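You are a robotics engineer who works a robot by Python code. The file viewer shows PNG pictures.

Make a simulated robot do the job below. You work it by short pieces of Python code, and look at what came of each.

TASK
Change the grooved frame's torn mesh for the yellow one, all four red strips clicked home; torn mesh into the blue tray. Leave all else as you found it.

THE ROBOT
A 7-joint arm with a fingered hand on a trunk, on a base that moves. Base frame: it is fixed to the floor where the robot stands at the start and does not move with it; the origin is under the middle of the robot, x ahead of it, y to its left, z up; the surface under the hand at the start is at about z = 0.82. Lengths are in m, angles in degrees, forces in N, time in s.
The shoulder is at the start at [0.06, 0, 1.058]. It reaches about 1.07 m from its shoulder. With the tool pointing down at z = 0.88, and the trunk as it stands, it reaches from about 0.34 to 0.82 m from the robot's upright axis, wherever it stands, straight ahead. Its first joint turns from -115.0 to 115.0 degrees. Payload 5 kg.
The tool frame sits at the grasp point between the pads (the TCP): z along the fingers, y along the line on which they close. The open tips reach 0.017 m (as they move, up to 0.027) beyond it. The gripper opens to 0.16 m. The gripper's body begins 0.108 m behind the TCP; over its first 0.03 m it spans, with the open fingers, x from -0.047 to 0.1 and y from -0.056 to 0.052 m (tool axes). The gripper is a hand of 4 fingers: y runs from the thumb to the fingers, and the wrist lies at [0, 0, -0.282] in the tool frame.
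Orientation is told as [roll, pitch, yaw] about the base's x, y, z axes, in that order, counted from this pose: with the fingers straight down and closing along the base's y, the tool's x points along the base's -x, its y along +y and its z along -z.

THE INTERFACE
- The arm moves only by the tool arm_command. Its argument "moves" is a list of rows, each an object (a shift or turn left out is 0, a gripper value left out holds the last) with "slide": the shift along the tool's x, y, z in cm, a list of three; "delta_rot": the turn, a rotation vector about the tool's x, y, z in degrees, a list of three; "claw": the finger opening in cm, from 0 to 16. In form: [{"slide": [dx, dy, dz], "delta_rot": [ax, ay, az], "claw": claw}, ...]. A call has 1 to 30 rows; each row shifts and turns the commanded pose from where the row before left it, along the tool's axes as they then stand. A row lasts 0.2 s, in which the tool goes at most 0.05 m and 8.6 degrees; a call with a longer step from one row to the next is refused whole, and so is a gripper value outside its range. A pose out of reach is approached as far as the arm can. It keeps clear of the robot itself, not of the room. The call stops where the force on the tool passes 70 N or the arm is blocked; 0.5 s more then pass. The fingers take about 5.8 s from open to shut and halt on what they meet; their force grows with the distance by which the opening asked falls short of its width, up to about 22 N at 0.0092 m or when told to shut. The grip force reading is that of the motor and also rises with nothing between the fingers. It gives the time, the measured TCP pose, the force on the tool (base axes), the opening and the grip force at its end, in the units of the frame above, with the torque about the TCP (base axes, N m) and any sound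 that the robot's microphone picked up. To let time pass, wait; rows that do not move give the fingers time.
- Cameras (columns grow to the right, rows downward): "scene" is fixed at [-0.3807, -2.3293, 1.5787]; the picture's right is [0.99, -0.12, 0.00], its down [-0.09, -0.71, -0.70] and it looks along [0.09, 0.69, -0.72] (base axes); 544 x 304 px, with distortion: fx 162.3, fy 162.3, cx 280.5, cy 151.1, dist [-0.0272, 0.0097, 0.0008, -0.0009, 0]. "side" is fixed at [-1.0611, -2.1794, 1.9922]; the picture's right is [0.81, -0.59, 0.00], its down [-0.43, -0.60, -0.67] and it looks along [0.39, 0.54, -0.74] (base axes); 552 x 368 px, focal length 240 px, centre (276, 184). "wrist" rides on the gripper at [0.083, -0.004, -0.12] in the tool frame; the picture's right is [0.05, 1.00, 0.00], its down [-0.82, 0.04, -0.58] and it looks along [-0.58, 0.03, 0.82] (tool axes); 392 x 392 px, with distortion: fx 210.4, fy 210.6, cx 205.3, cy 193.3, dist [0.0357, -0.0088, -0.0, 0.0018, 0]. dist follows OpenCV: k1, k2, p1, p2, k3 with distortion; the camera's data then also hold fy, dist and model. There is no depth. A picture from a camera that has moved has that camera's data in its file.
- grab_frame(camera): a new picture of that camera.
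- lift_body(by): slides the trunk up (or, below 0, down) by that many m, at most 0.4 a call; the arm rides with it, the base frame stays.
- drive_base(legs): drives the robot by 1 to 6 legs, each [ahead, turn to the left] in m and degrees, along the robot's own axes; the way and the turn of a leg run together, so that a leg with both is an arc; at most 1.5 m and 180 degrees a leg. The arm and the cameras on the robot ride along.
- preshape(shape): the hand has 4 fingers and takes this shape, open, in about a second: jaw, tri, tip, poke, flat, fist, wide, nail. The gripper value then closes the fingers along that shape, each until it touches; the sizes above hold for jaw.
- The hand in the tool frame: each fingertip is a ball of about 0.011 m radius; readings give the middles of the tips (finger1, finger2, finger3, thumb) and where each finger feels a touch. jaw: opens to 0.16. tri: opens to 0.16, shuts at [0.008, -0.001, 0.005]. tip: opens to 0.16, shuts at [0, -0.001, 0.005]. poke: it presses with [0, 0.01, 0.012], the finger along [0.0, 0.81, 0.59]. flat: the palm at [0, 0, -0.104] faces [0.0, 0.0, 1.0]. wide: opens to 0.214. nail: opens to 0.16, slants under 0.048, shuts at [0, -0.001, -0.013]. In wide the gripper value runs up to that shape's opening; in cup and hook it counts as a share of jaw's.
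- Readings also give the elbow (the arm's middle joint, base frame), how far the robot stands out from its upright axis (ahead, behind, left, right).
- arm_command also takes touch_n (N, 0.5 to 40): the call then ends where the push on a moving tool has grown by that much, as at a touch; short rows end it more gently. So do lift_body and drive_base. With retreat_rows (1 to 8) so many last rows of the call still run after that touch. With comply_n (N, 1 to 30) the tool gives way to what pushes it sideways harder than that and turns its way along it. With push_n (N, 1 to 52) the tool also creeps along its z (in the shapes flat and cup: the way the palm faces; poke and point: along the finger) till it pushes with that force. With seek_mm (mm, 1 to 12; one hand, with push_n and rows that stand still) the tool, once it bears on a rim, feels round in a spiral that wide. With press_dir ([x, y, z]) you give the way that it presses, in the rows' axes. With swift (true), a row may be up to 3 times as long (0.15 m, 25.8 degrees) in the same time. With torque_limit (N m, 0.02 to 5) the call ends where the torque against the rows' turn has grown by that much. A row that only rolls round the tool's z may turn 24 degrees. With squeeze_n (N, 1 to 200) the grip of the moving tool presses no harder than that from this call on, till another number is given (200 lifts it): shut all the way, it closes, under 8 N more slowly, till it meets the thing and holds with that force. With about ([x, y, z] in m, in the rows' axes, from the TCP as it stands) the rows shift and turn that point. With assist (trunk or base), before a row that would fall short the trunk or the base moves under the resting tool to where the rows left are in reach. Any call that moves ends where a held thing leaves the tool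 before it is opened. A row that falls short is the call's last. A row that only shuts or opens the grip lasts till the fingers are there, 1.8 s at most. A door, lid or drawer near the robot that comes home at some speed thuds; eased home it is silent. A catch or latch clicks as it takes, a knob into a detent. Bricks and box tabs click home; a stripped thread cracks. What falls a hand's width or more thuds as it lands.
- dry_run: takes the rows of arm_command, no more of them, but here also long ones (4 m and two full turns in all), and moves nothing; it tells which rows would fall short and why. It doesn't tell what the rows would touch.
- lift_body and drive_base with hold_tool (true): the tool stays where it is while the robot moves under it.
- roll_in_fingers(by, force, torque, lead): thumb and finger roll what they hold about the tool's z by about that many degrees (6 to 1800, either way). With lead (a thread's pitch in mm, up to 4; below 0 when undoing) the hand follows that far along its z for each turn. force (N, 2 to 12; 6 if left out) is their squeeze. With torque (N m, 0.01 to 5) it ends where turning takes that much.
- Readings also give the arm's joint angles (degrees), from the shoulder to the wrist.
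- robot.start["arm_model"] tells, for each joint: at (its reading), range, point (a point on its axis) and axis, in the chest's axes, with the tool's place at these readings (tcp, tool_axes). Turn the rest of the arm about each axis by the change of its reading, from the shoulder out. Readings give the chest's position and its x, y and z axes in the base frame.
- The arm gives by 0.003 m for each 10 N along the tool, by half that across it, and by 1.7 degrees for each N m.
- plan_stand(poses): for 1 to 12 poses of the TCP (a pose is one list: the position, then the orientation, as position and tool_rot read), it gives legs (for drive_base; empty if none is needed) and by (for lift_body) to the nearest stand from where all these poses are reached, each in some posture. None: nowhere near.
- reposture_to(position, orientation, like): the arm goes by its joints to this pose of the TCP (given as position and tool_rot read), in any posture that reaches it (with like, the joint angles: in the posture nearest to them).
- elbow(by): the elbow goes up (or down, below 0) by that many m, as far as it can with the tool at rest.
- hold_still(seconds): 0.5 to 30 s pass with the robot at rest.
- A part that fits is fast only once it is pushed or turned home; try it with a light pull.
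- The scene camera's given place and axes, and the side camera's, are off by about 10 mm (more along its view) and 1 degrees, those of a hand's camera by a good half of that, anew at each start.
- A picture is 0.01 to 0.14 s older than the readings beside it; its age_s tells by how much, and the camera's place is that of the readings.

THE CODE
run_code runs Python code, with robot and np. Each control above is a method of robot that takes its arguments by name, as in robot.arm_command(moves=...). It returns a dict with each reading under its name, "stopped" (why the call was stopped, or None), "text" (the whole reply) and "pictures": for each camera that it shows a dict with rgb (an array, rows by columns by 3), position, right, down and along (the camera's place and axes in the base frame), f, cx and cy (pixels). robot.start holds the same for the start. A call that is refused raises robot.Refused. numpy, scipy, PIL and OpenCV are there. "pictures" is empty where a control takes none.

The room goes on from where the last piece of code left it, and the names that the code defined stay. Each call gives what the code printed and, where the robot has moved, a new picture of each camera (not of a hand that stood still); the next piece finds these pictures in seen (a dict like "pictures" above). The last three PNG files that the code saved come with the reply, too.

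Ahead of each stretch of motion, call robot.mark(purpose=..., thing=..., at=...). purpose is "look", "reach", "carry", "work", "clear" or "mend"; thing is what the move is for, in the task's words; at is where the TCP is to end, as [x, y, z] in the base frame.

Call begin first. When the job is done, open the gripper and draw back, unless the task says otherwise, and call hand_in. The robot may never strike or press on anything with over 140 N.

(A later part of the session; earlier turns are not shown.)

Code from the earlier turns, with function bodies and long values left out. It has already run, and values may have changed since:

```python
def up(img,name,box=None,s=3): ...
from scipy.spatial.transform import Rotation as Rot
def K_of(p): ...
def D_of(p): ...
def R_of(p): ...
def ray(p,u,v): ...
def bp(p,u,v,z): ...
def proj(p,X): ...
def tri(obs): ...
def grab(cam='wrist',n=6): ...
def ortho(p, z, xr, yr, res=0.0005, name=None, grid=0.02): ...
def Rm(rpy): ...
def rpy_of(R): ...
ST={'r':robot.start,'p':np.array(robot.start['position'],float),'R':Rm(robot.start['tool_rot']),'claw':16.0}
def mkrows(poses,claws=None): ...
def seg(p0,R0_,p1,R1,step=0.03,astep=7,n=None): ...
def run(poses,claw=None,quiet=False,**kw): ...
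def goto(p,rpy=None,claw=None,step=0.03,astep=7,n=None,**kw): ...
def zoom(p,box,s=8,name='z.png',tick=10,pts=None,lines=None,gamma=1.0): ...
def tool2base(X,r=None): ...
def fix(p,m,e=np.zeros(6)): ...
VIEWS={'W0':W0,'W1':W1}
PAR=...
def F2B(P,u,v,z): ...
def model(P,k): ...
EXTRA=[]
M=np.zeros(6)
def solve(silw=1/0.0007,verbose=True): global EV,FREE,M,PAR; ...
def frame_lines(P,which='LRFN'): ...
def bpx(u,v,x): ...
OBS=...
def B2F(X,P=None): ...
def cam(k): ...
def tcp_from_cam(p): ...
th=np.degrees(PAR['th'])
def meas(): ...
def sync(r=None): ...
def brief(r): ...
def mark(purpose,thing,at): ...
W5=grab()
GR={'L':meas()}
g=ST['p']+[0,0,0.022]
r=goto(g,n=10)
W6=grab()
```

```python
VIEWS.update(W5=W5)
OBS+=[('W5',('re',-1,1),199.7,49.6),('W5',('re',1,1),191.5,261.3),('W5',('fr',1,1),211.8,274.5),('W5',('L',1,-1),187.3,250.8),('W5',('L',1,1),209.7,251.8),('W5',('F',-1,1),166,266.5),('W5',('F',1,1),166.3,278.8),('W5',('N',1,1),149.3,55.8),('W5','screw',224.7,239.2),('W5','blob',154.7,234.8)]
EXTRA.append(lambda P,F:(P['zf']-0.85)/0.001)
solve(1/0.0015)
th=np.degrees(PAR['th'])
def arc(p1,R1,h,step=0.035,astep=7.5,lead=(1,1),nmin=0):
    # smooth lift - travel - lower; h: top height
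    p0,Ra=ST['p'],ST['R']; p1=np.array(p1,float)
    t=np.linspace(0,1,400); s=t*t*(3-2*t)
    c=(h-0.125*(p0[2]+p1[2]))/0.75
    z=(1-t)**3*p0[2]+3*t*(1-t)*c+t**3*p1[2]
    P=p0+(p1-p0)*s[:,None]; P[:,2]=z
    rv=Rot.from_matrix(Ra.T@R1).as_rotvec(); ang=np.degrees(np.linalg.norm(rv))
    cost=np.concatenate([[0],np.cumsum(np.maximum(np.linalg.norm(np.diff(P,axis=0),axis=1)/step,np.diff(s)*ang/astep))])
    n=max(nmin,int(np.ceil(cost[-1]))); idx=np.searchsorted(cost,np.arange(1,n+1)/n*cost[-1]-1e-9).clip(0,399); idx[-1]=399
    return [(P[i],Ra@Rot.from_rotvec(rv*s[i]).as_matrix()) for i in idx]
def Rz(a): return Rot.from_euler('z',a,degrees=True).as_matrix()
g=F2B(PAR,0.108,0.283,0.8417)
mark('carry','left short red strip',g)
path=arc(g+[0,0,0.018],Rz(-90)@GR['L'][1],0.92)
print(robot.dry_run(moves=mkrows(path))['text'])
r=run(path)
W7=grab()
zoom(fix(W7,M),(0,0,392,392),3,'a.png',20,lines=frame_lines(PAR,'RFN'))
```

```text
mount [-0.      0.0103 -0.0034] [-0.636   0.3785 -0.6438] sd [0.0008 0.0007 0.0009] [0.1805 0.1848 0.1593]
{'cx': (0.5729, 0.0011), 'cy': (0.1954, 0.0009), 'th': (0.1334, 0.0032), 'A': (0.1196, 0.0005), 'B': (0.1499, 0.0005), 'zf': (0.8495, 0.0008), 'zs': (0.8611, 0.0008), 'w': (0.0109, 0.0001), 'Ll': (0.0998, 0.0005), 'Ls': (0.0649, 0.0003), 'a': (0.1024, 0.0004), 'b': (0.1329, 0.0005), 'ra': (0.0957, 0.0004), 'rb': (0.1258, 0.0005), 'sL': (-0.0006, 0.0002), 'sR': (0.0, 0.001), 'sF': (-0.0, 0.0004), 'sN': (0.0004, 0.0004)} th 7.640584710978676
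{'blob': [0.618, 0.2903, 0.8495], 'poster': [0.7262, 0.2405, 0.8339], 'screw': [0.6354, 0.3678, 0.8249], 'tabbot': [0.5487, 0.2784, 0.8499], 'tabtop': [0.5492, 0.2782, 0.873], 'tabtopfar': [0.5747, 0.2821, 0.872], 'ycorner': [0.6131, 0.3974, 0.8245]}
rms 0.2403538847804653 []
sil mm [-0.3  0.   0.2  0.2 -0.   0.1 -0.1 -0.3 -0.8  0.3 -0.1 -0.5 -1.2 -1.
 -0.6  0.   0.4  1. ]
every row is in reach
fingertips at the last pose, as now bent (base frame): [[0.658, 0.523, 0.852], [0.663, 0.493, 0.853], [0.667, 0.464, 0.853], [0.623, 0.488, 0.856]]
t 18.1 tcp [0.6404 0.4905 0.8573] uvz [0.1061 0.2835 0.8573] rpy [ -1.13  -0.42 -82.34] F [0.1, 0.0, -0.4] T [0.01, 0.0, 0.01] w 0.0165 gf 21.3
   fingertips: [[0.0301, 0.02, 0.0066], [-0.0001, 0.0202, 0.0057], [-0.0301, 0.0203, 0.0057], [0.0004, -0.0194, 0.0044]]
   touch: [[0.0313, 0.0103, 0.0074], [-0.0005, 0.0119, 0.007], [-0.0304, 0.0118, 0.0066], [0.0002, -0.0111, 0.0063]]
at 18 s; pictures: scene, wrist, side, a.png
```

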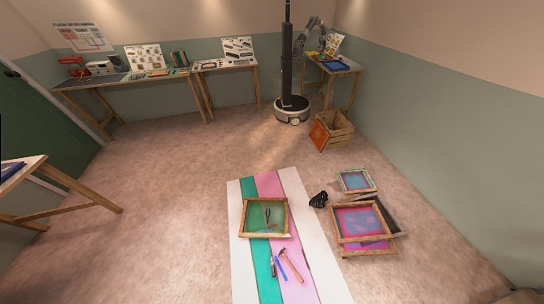

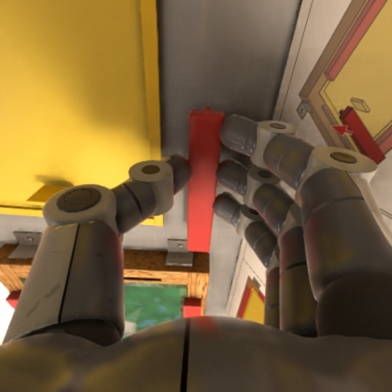

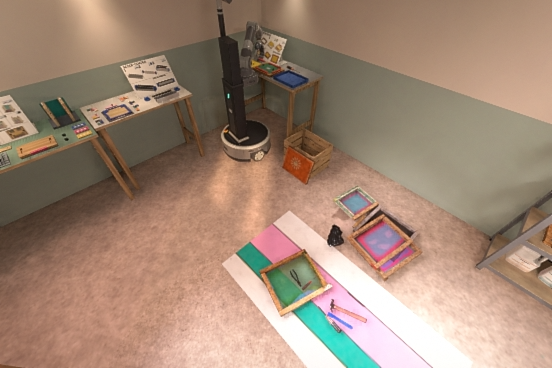

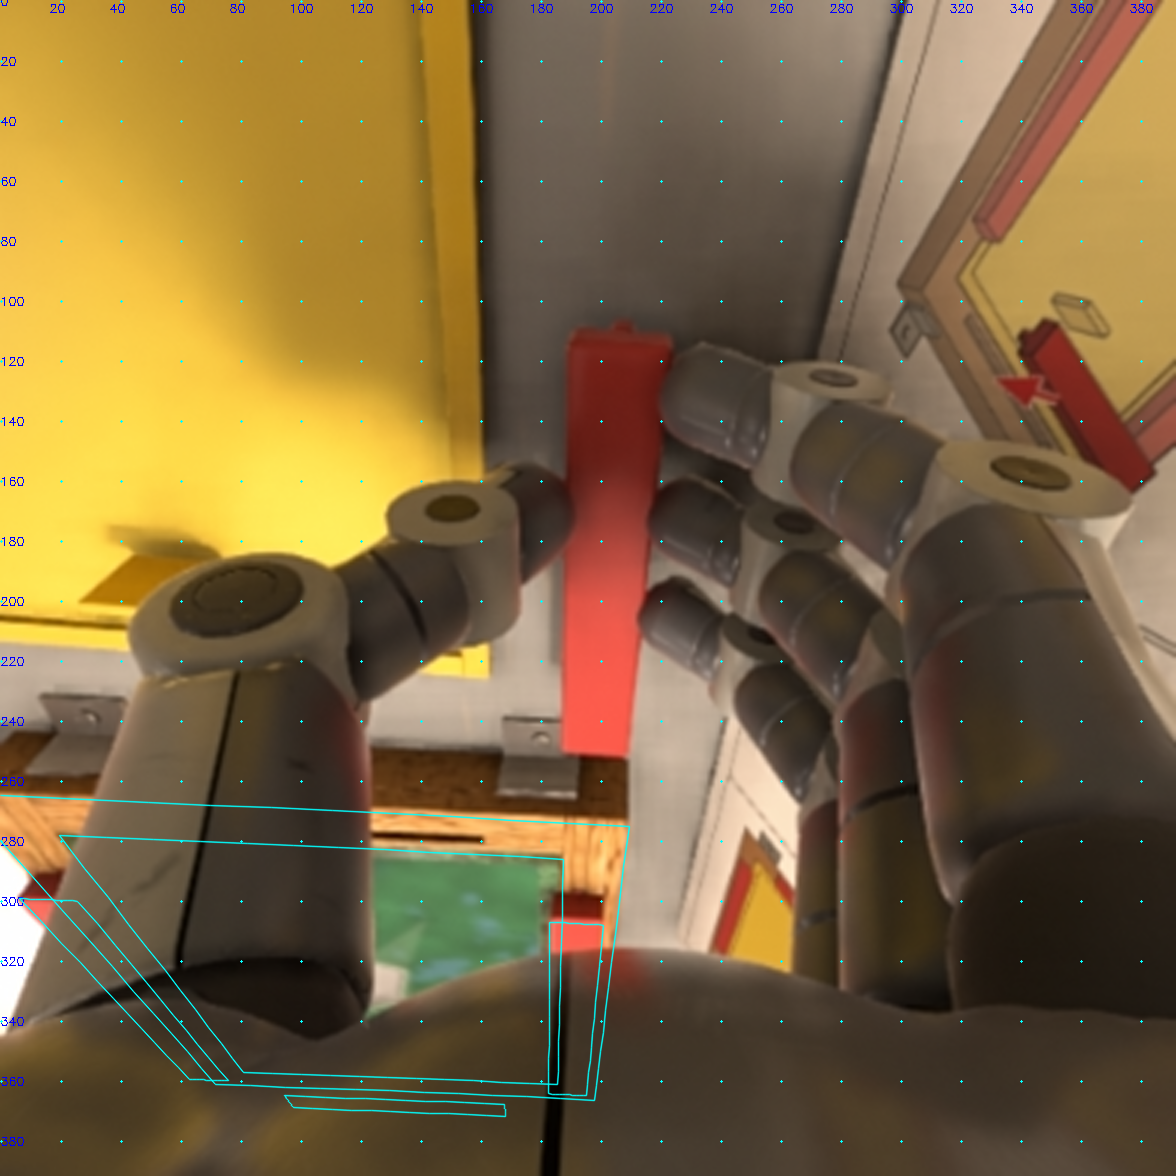

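```python
r=goto(g+[0,0,-0.003],n=10,touch_n=1.5)
PK={}
if r['stopped']:
    PK['L']=meas()
    mark('clear','left short red strip',g+[0,0,0.04])
    r=run([(ST['p'],ST['R'])],claw=3.4)
W8=grab()
zoom(fix(W8,M),(120,80,280,290),5,'a.png',10)
zoom(W7,(0,200,220,320),6,'b.png',10)
```

```text
t 20.2 tcp [0.6415 0.4916 0.8468] uvz [0.1073 0.2844 0.8468] rpy [ -1.09  -0.33 -82.24] F [0.3, 0.0, 1.4] T [0.02, 0.03, 0.01] w 0.0165 gf 21.0
   fingertips: [[0.0308, 0.0186, 0.0058], [-0.0001, 0.0202, 0.0057], [-0.0301, 0.0203, 0.0057], [0.0004, -0.0194, 0.0044]]
   touch: [[0.0297, 0.0107, 0.0066], [-0.0009, 0.011, 0.0073], [-0.0298, 0.0114, 0.0069], [-0.0007, -0.0109, 0.0065]]
   stopped in row 8: the force on the tool changed by as much as was asked; the commanded pose now lies on the row's line, as far along as the tool got
t 21.3 tcp [0.6415 0.4916 0.8465] uvz [0.1073 0.2844 0.8465] rpy [ -1.09  -0.35 -82.25] F [-0.3, 0.0, -0.2] T [-0.05, 0.01, 0.02] w 0.033 gf 0.0
   mean force: [0.16, -0.34, 0.29]
   fingertips: [[0.0297, 0.0269, 0.0066], [-0.0002, 0.0288, 0.0061], [-0.0297, 0.0278, 0.0052], [0.0008, -0.0295, 0.0042]]
at 21 s; pictures: scene, wrist, side, a.png, b.png
```

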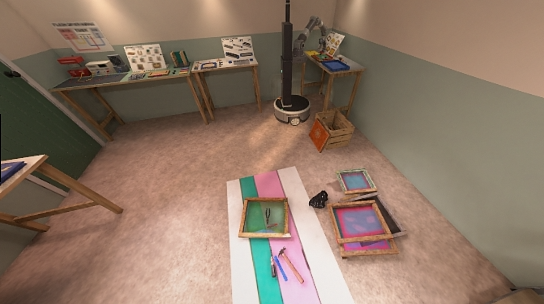

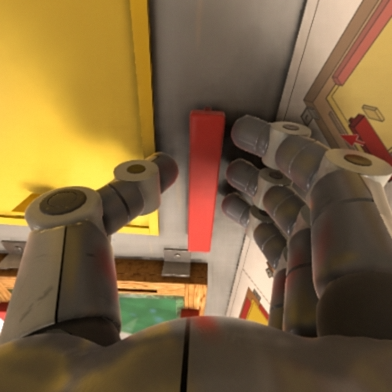

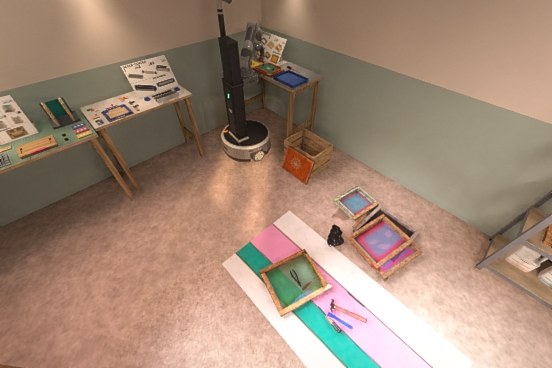

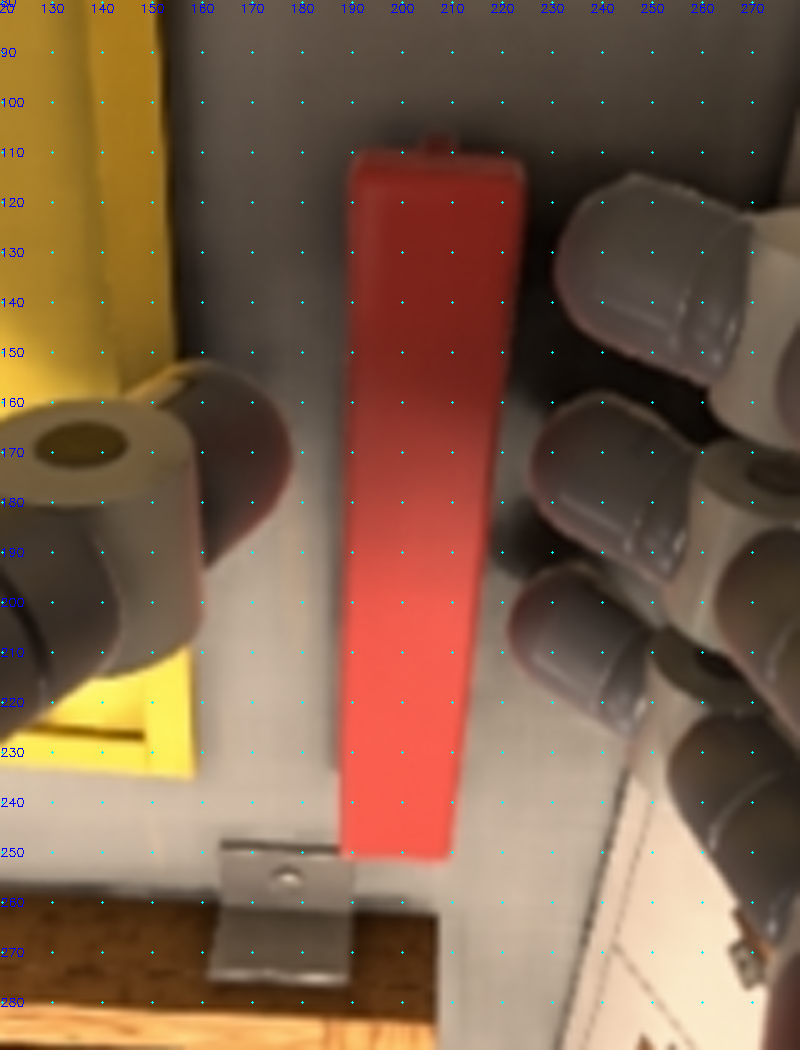

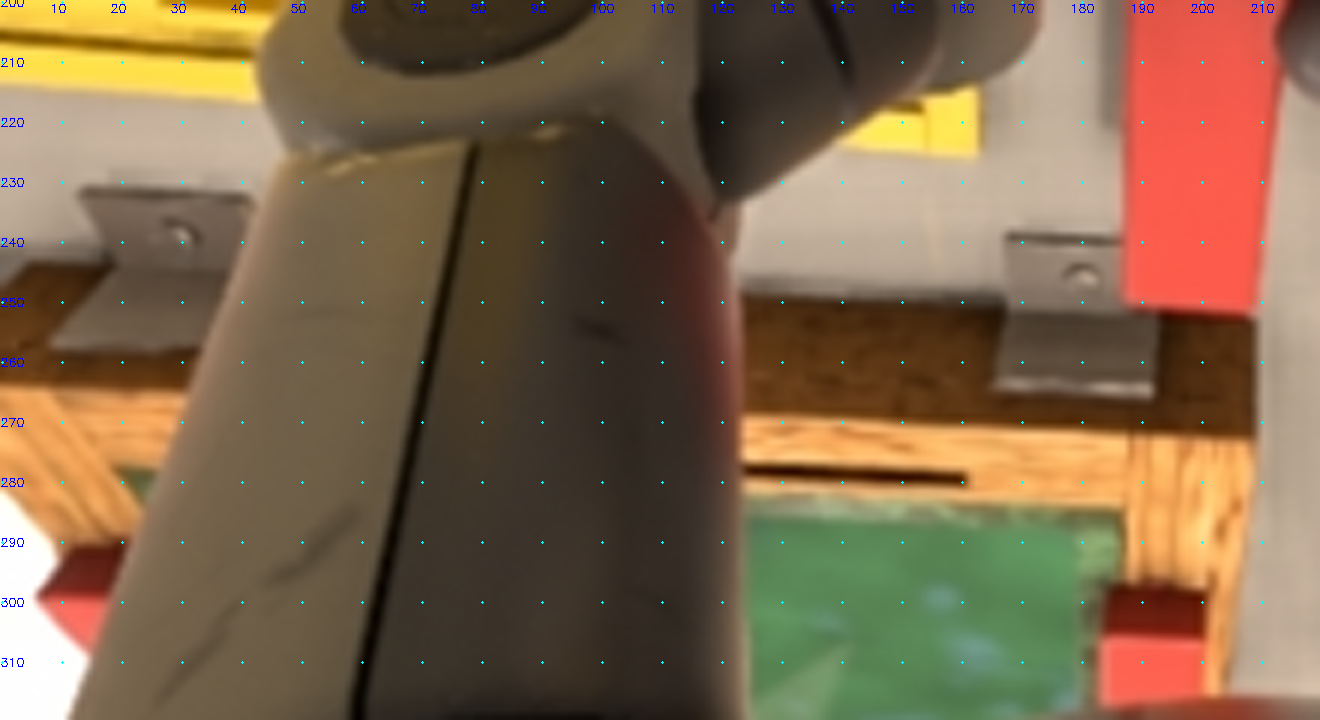

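```python
VIEWS.update(W7=W7)
OBS+=[('W7',('fr',1,1),208.8,272.5),('W7',('re',1,1),186.7,284.3),('W7',('F',-1,1),182.9,305.2),('W7',('F',1,1),200.3,305.8),('W7','screw',180,245.8),('W7','ycorner',163,225.7),('W7',('N',-1,1),6,299),
('W7','screw2',30,238.3),('W5','screw2',254.3,71.5),('W3','screw2',249,29.8),('W0','screw2',203.5,128.3)]
solve(1/0.0015); th=np.degrees(PAR['th'])
for k,u,v,z in [('W2',42,119.5,.836),('W2',53,120,.836),('W2',10,104,.836),('W2',10,127,.836),('W1',27,149,.836),('W1',0,148,.83),('W0',109,256,.836),('W2',96,85.5,.822),('W2',378,98,.822),('W2',0,157,.822),('W1',391,133,.822),('W1',370,107,.826),('W0',390.5,94,.826),('W0',225.7,102,.826),('W0',391,70,.822),('W0',0,100,.822),('W0',0,145,.85),('W0',32,192,.85)]:
    print(k,u,v,B2F(bp(cam(k),u,v,z)))
for v in(0.39,0.43): print(robot.dry_run(moves=mkrows([(F2B(PAR,0.108,v,0.845),ST['R'])]))['text'])
print(robot.dry_run(moves=mkrows([(F2B(PAR,0.024,-.133,0.865),Rm([-1,0,th-180]))]))['text'])
print(ST['r']['text'])
```

```text
mount [-0.0005  0.0103 -0.0037] [-0.6059  0.5943 -0.6007] sd [0.0007 0.0007 0.0007] [0.1529 0.1414 0.1387]
{'cx': (0.5729, 0.0007), 'cy': (0.1959, 0.0008), 'th': (0.1354, 0.0028), 'A': (0.1198, 0.0004), 'B': (0.1501, 0.0005), 'zf': (0.8489, 0.0008), 'zs': (0.8605, 0.0008), 'w': (0.0109, 0.0001), 'Ll': (0.0997, 0.0004), 'Ls': (0.065, 0.0002), 'a': (0.1025, 0.0003), 'b': (0.1328, 0.0005), 'ra': (0.0959, 0.0003), 'rb': (0.1257, 0.0005), 'sL': (-0.0005, 0.0002), 'sR': (0.0, 0.001), 'sF': (0.0, 0.0004), 'sN': (0.0003, 0.0004)} th 7.757473449218112
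{'blob': [0.6181, 0.2908, 0.8488], 'poster': [0.7267, 0.2412, 0.8327], 'screw': [0.6354, 0.3687, 0.8241], 'screw2': [0.4668, 0.3461, 0.8239], 'tabbot': [0.5486, 0.2787, 0.8494], 'tabtop': [0.5491, 0.2785, 0.8725], 'tabtopfar': [0.5744, 0.2826, 0.8718], 'ycorner': [0.6128, 0.3981, 0.8241]}
rms 0.25065288041712097 []
sil mm [-0.7 -0.3  0.   0.1  0.  -0.3 -0.4 -0.6 -0.9 -0.1 -0.5 -0.8 -1.4 -0.9
 -0.5  0.2  0.6  1.2]
W2 42 119.5 [ 0.2212 -0.1012  0.836 ]
W2 53 120 [ 0.2209 -0.0825  0.836 ]
W2 10 104 [ 0.1901 -0.1296  0.836 ]
W2 10 127 [ 0.2458 -0.1736  0.836 ]
W1 27 149 [ 0.2135 -0.1809  0.836 ]
W1 0 148 [ 0.2239 -0.2465  0.83  ]
W0 109 256 [ 0.2233 -0.1025  0.836 ]
W2 96 85.5 [0.1573 0.0149 0.822 ]
W2 378 98 [0.1558 0.439  0.822 ]
W2 0 157 [ 0.3742 -0.3032  0.822 ]
W1 391 133 [0.1319 0.5247 0.822 ]
W1 370 107 [0.0726 0.4426 0.826 ]
W0 390.5 94 [-0.1164  0.4512  0.826 ]
W0 225.7 102 [-0.125   0.2009  0.826 ]
W0 391 70 [-0.1485  0.4406  0.822 ]
W0 0 100 [-0.1491 -0.1531  0.822 ]
W0 0 145 [-0.0875 -0.1714  0.85  ]
W0 32 192 [ 0.0071 -0.1718  0.85  ]
every row is in reach
fingertips at the last pose, as now bent (base frame): [[0.651, 0.629, 0.837], [0.655, 0.6, 0.838], [0.659, 0.57, 0.838], [0.598, 0.592, 0.841]]
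would fall short: row 1 (row 1: the arm is stretched; short by 0.01 m and 0.0 degrees; no clear posture reaches the last pose from here; it does with the base 0.2 m ahead and 0.0 to the left; it does with the tool turned by [12.0, -9.0, 0.0] degrees about the base axes; with assist the robot looks for a place from which the rows are in reach)
fingertips at the last pose, as now bent (base frame): [[0.645, 0.669, 0.837], [0.65, 0.639, 0.838], [0.654, 0.61, 0.838], [0.593, 0.632, 0.841]]
every row is in reach
fingertips at the last pose, as now bent (base frame): [[0.647, 0.044, 0.858], [0.618, 0.039, 0.858], [0.588, 0.035, 0.858], [0.61, 0.096, 0.861]]
clock: 21.3
position: [0.642, 0.4926, 0.8456]
tool_rot: [-1.0, -0.5, -82.3]
wrist_force: [-0.3, 0.0, -0.2]
mean force: [0.16, -0.34, 0.29]
wrist_torque: [-0.05, 0.01, 0.02]
gripper_width: 0.033
gripper_force: 0.0
shape: jaw
fingertips: [[0.0297, 0.0269, 0.0066], [-0.0002, 0.0288, 0.0061], [-0.0297, 0.0278, 0.0052], [0.0008, -0.0295, 0.0042]]
joint angles: [-42.6, 51.0, 4.7, 66.2, -24.8, 75.4, 18.5]
elbow: [0.3945, 0.224, 1.2731]
joints allow a turn about the tool's z of: [230.0, -200.0]
trunk travel left (down, up): [-0.667, 0.323]
robot x, y, heading: [0.098, -0.006, 0.1]
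stands out: [0.625, 0.302, 0.597, 0.345]
chest position: [0.0992, 0.0007, 1.0572]
chest axes: [[1.0, 0.0038, -0.0001], [-0.0038, 1.0, -0.0003], [0.0001, 0.0003, 1.0]]
at 21 s; pictures: scene, wrist, side
```

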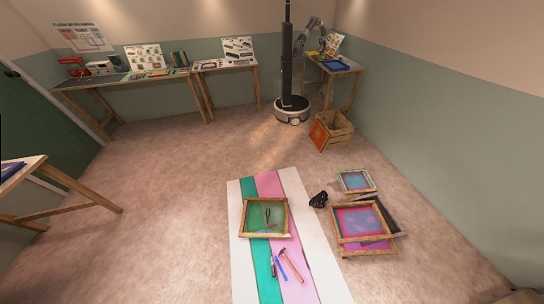

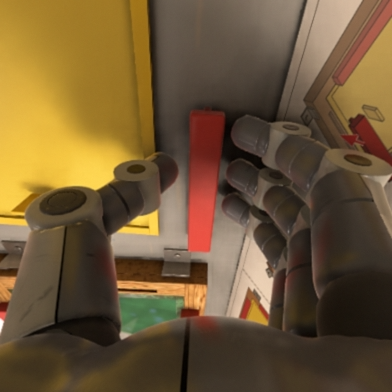

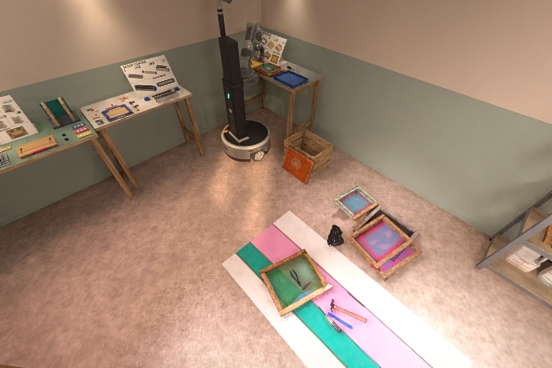

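```python
def lift_arc(p1,R1,h,up=0.02,**kw):
    p0=ST['p'].copy(); ST['p']=p0+[0,0,up]
    path=[(p0+[0,0,up*0.4],ST['R']),(ST['p'].copy(),ST['R'])]+arc(p1,R1,h,**kw); ST['p']=p0
    return path
sync()
g=F2B(PAR,PAR['a']-0.0005,0,0.8657)
mark('reach','far long red strip',g)
r=run(lift_arc(g+[0,0,0.035],Rm([-1,0,th-90]),0.92))
W9=grab()
zoom(fix(W9,M),(0,0,392,392),3,'a.png',20,lines=frame_lines(PAR,'RFN'))
def orthoF(p,z,ur,vr,res=0.0005,name='o.png',grid=0.05):
    q=dict(p); Q=Rz(-np.degrees(PAR['th'])); q['position']=B2F(p['position'])
    for k in('right','down','along'): q[k]=Q@p[k]
    return ortho(q,z,ur,vr,res,name,grid)
orthoF(fix(W9,M),0.822,(-0.2,0.4),(-0.6,0.15),0.00065,'b.png');
```

```text
t 24.0 tcp [0.6735 0.2116 0.9005] uvz [0.1018 0.002  0.9005] rpy [ -0.84  -0.01 -82.17] F [0.1, -0.3, 0.9] T [-0.04, 0.02, -0.04] w 0.0331 gf 0.0
   fingertips: [[0.0303, 0.0281, 0.0053], [-0.0002, 0.0288, 0.0061], [-0.0297, 0.0278, 0.0052], [0.0008, -0.0295, 0.0042]]
at 24 s; pictures: scene, wrist, side, a.png, b.png
```

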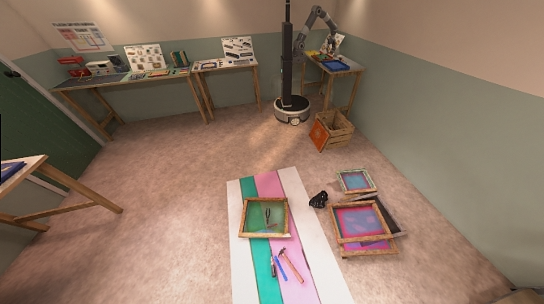

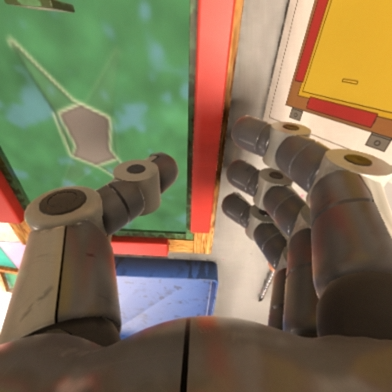

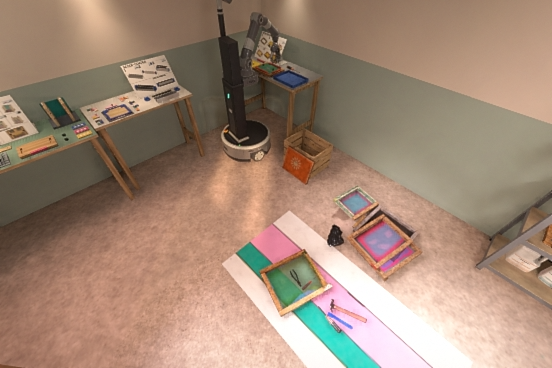

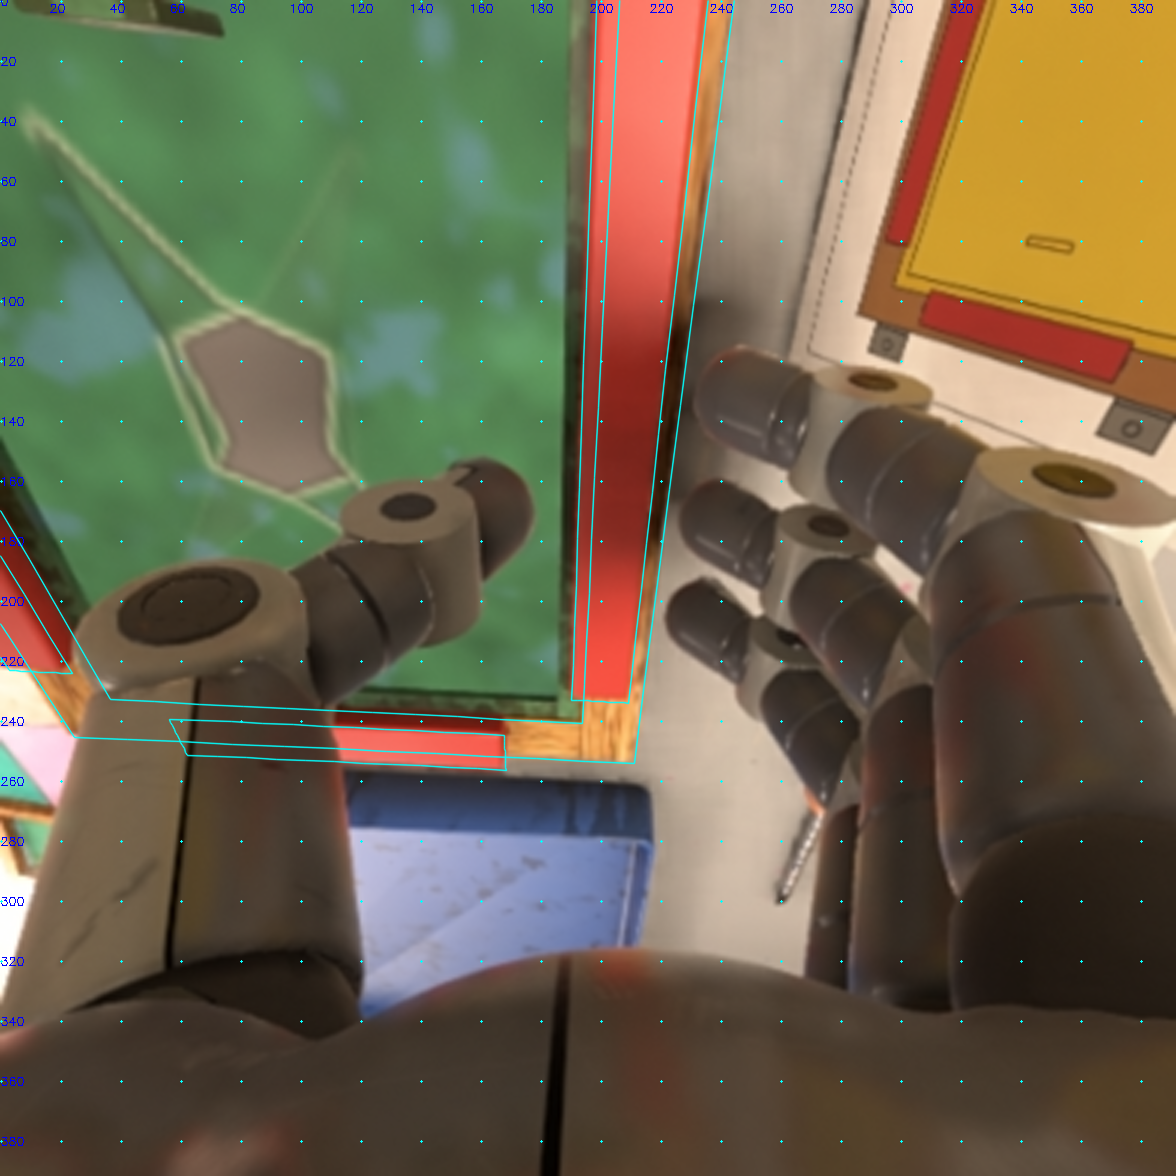

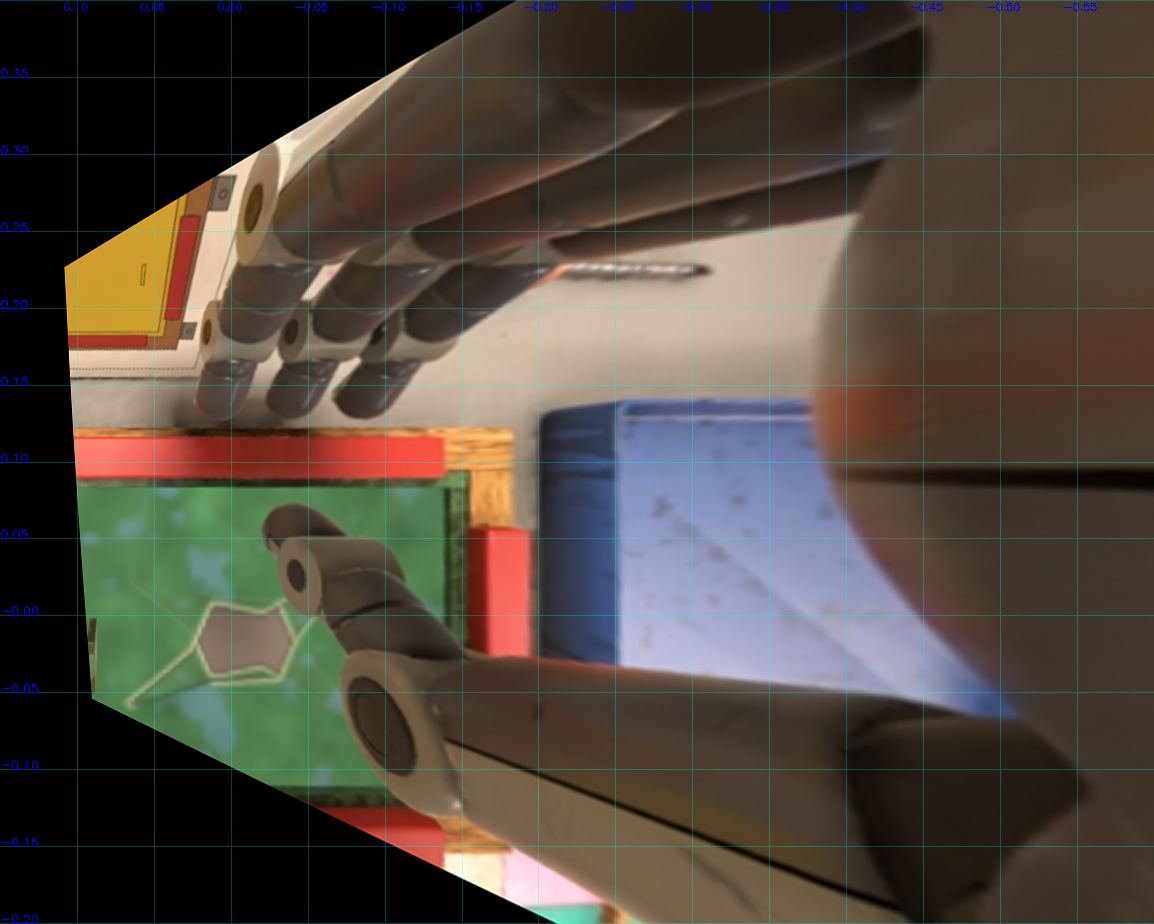

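```python
IMG={}
def pull(k,name,g):
    sync()
    r=goto(g+[0,0,0.012],n=2,quiet=True)
    r=goto(g,n=4,claw=2.8,touch_n=5)
    r=run([(ST['p'],ST['R'])]*4,claw=0.8,push_n=4)
    GR[k]=meas(); IMG[k+'in']=grab()
    if not(0.015<r['gripper_width']<0.022) or GR[k][0][2]>0.8655: print('check grip'); return r
    mark('work',name,ST['p']+[0,0,0.022])
    r=goto(ST['p']+[0,0,0.022],n=10)
    IMG[k+'out']=grab()
    return r
r=pull('F','far long red strip',g)
zoom(fix(IMG['Fin'],M),(120,0,280,300),4,'a.png',10,lines=frame_lines(PAR,'RFN'))
zoom(grab(),(120,0,280,300),4,'b.png',10)
```

```text
t 26.0 tcp [0.6737 0.2063 0.868 ] uvz [ 0.1012 -0.0033  0.868 ] rpy [ -1.02  -0.2  -82.32] F [-0.1, 0.0, -0.3] T [-0.03, 0.01, -0.03] w 0.0282 gf 0.1
   fingertips: [[0.0299, 0.0234, 0.006], [-0.0001, 0.0237, 0.0064], [-0.0301, 0.0233, 0.0074], [0.0002, -0.0257, 0.0039]]
t 27.8 tcp [0.6745 0.2063 0.8659] uvz [ 0.102  -0.0035  0.8659] rpy [ -0.62   0.01 -82.35] F [2.2, -0.1, 3.1] T [0.12, -0.09, -0.08] w 0.0176 gf 21.9
   mean force: [2.94, -0.52, 4.03]
   fingertips: [[0.03, 0.0198, 0.0066], [-0.0002, 0.0198, 0.0056], [-0.0302, 0.0201, 0.0056], [0.0002, -0.0195, 0.003]]
   touch: [[0.0313, 0.0133, 0.0087], [0.0001, 0.0118, 0.0073], [-0.0298, 0.0122, 0.0073], [0.0003, -0.0102, 0.0054]]
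check grip
at 28 s; pictures: scene, wrist, side, a.png, b.png
```

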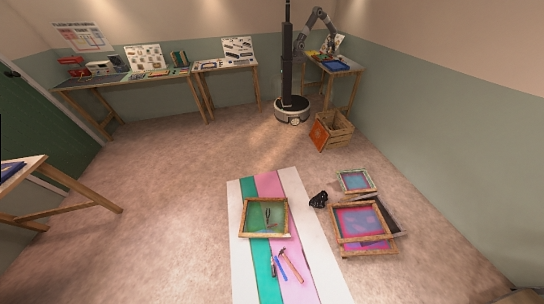

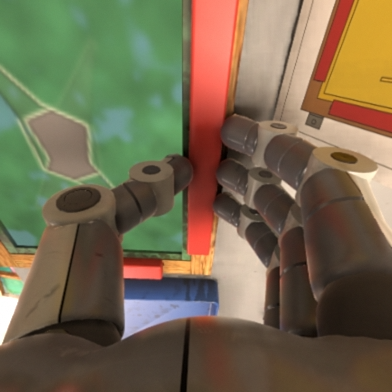

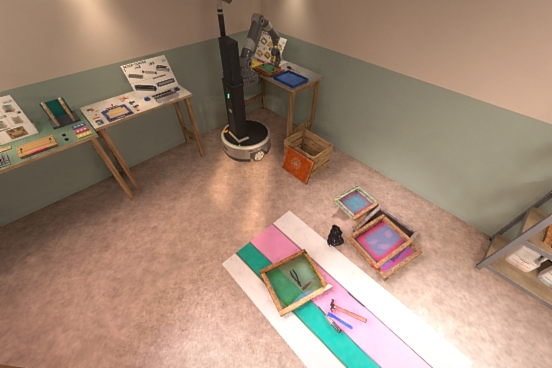

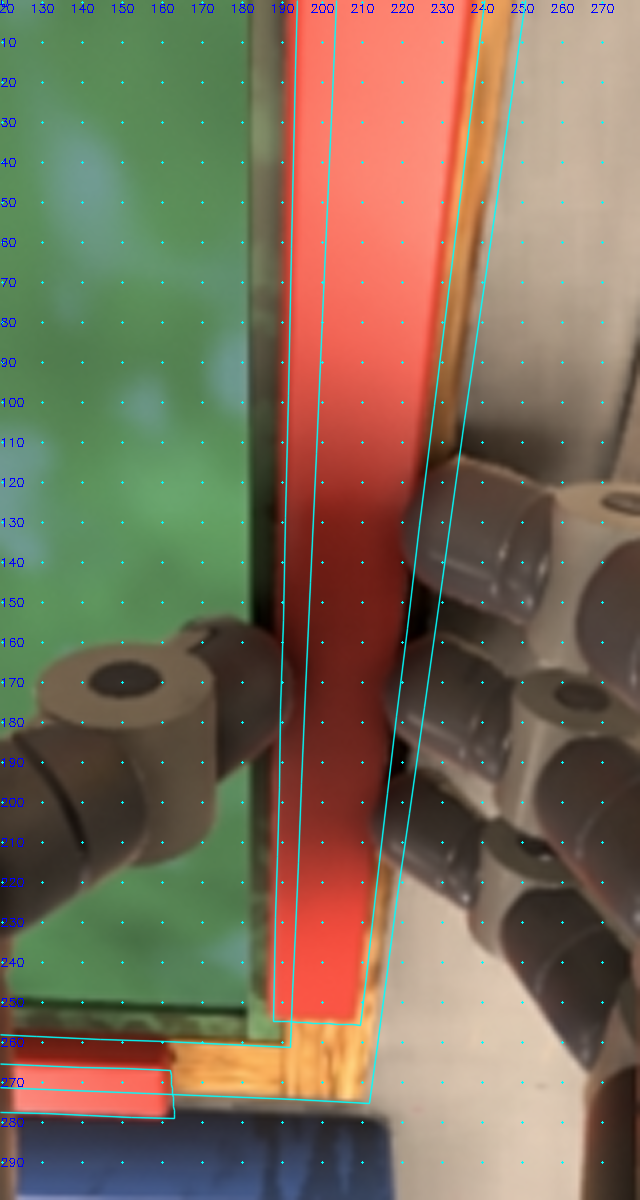

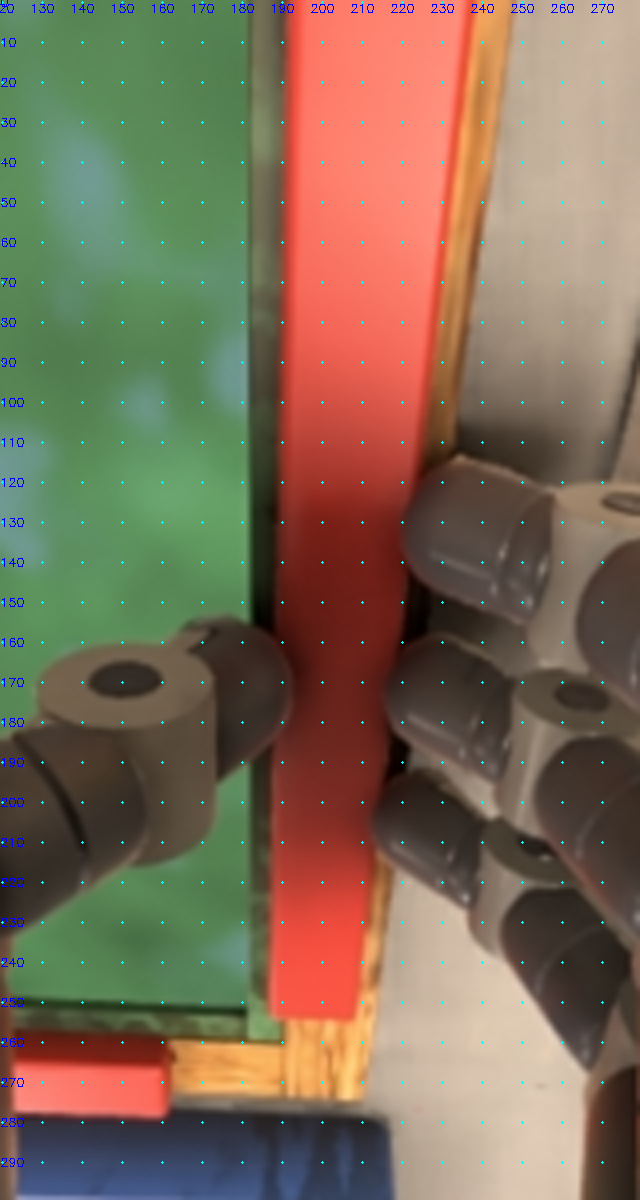

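```python
r=run([(ST['p']+[0,0,-0.0015],ST['R']),(ST['p']+[0,0,-0.0025],ST['R']),(ST['p']+[0,0,-0.0025],ST['R'])],claw=2.4)
r=run([(ST['p'],ST['R'])]*3,claw=0.8,push_n=5)
GR['F']=meas(); IMG['Fin']=grab()
if GR['F'][0][2]<0.865:
    mark('work','far long red strip',ST['p']+[0,0,0.022])
    r=goto(ST['p']+[0,0,0.022],n=10)
    IMG['Fout']=grab()
zoom(grab(),(120,0,280,300),4,'b.png',10)
```

```text
t 28.8 tcp [0.6738 0.2065 0.8652] uvz [ 0.1013 -0.0032  0.8652] rpy [ -0.86  -0.25 -82.23] F [2.1, -0.6, 5.2] T [-0.03, 0.09, 0.0] w 0.0234 gf 0.1
   fingertips: [[0.0304, 0.0226, 0.0073], [0.0004, 0.0227, 0.0063], [-0.0303, 0.0226, 0.0057], [-0.0001, -0.0199, 0.0028]]
   touch: [-, -, -, [0.0027, -0.0203, 0.0156]]
t 30.0 tcp [0.6748 0.2066 0.864 ] uvz [ 0.1023 -0.0032  0.864 ] rpy [ -0.71  -0.07 -82.27] F [1.1, -1.3, 4.5] T [0.03, -0.08, 0.0] w 0.0217 gf 22.3
   mean force: [1.34, -0.63, 3.64]
   fingertips: [[0.0303, 0.0205, 0.006], [-0.0003, 0.0212, 0.0059], [-0.0302, 0.0211, 0.006], [-0.0001, -0.019, 0.0016]]
   touch: [[0.0293, 0.0142, 0.009], [-0.0002, 0.0127, 0.0078], [-0.0303, 0.0144, 0.0082], [0.0001, -0.0112, 0.0054]]
t 32.3 tcp [0.6741 0.2057 0.8854] uvz [ 0.1016 -0.0039  0.8854] rpy [ -0.82  -0.13 -82.25] F [-0.2, -0.8, -1.0] T [-0.02, -0.01, 0.02] w 0.0208 gf 21.6
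   fingertips: [[0.0303, 0.0205, 0.006], [-0.0003, 0.0212, 0.0059], [-0.0302, 0.0211, 0.006], [-0.0001, -0.019, 0.0016]]
   touch: [[0.0293, 0.0128, 0.0062], [0.0001, 0.0121, 0.0056], [-0.0306, 0.0121, 0.0064], [0.0003, -0.009, 0.0038]]
   heard: pop
at 32 s; pictures: scene, wrist, side, b.png
```

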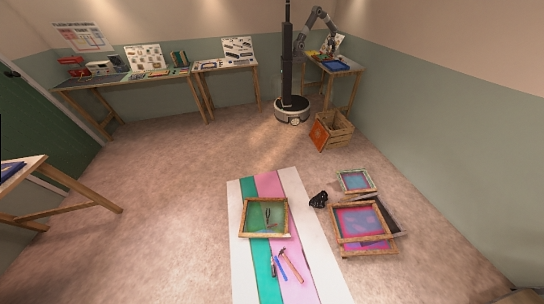

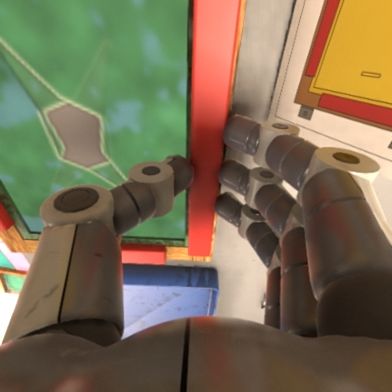

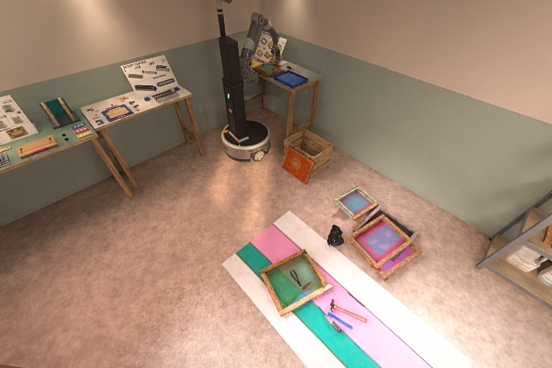

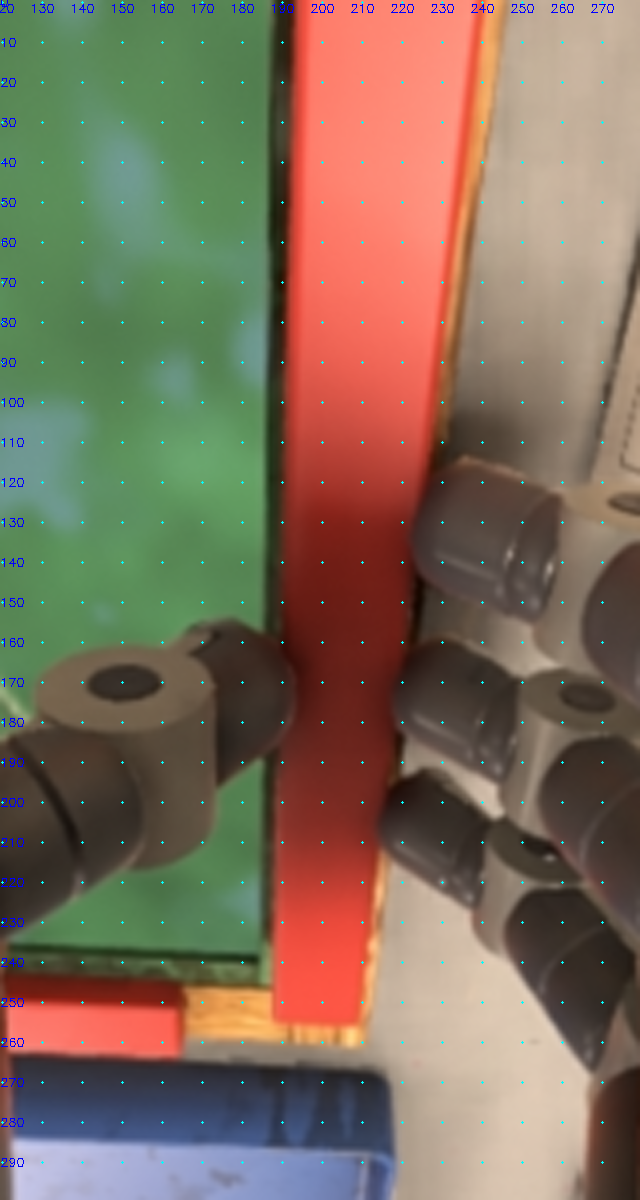

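```python
g=F2B(PAR,0.195,-0.385,0.847)
mark('carry','far long red strip',g)
r=run(arc(g+[0,0,0.022],GR['F'][1],0.915,step=0.03))
W10=grab()
up(W10['rgb'],'a.png',s=3)
orthoF(fix(W10,M),0.822,(0.0,0.4),(-0.75,-0.25),0.0005,'b.png');
```

```text
t 35.6 tcp [ 0.8152 -0.1598  0.8649] uvz [ 0.192  -0.3852  0.8649] rpy [ -1.02  -0.09 -82.29] F [-0.3, 0.2, 0.5] T [0.02, -0.05, -0.02] w 0.0204 gf 22.3
   fingertips: [[0.0297, 0.0198, 0.0058], [0.0004, 0.0194, 0.0062], [-0.0306, 0.02, 0.0061], [0.0, -0.0192, 0.0034]]
   touch: [[0.0301, 0.0115, 0.0062], [-0.0002, 0.0117, 0.006], [-0.0299, 0.0119, 0.0059], [-0.0002, -0.0092, 0.0053]]
at 36 s; pictures: scene, wrist, side, a.png, b.png
```

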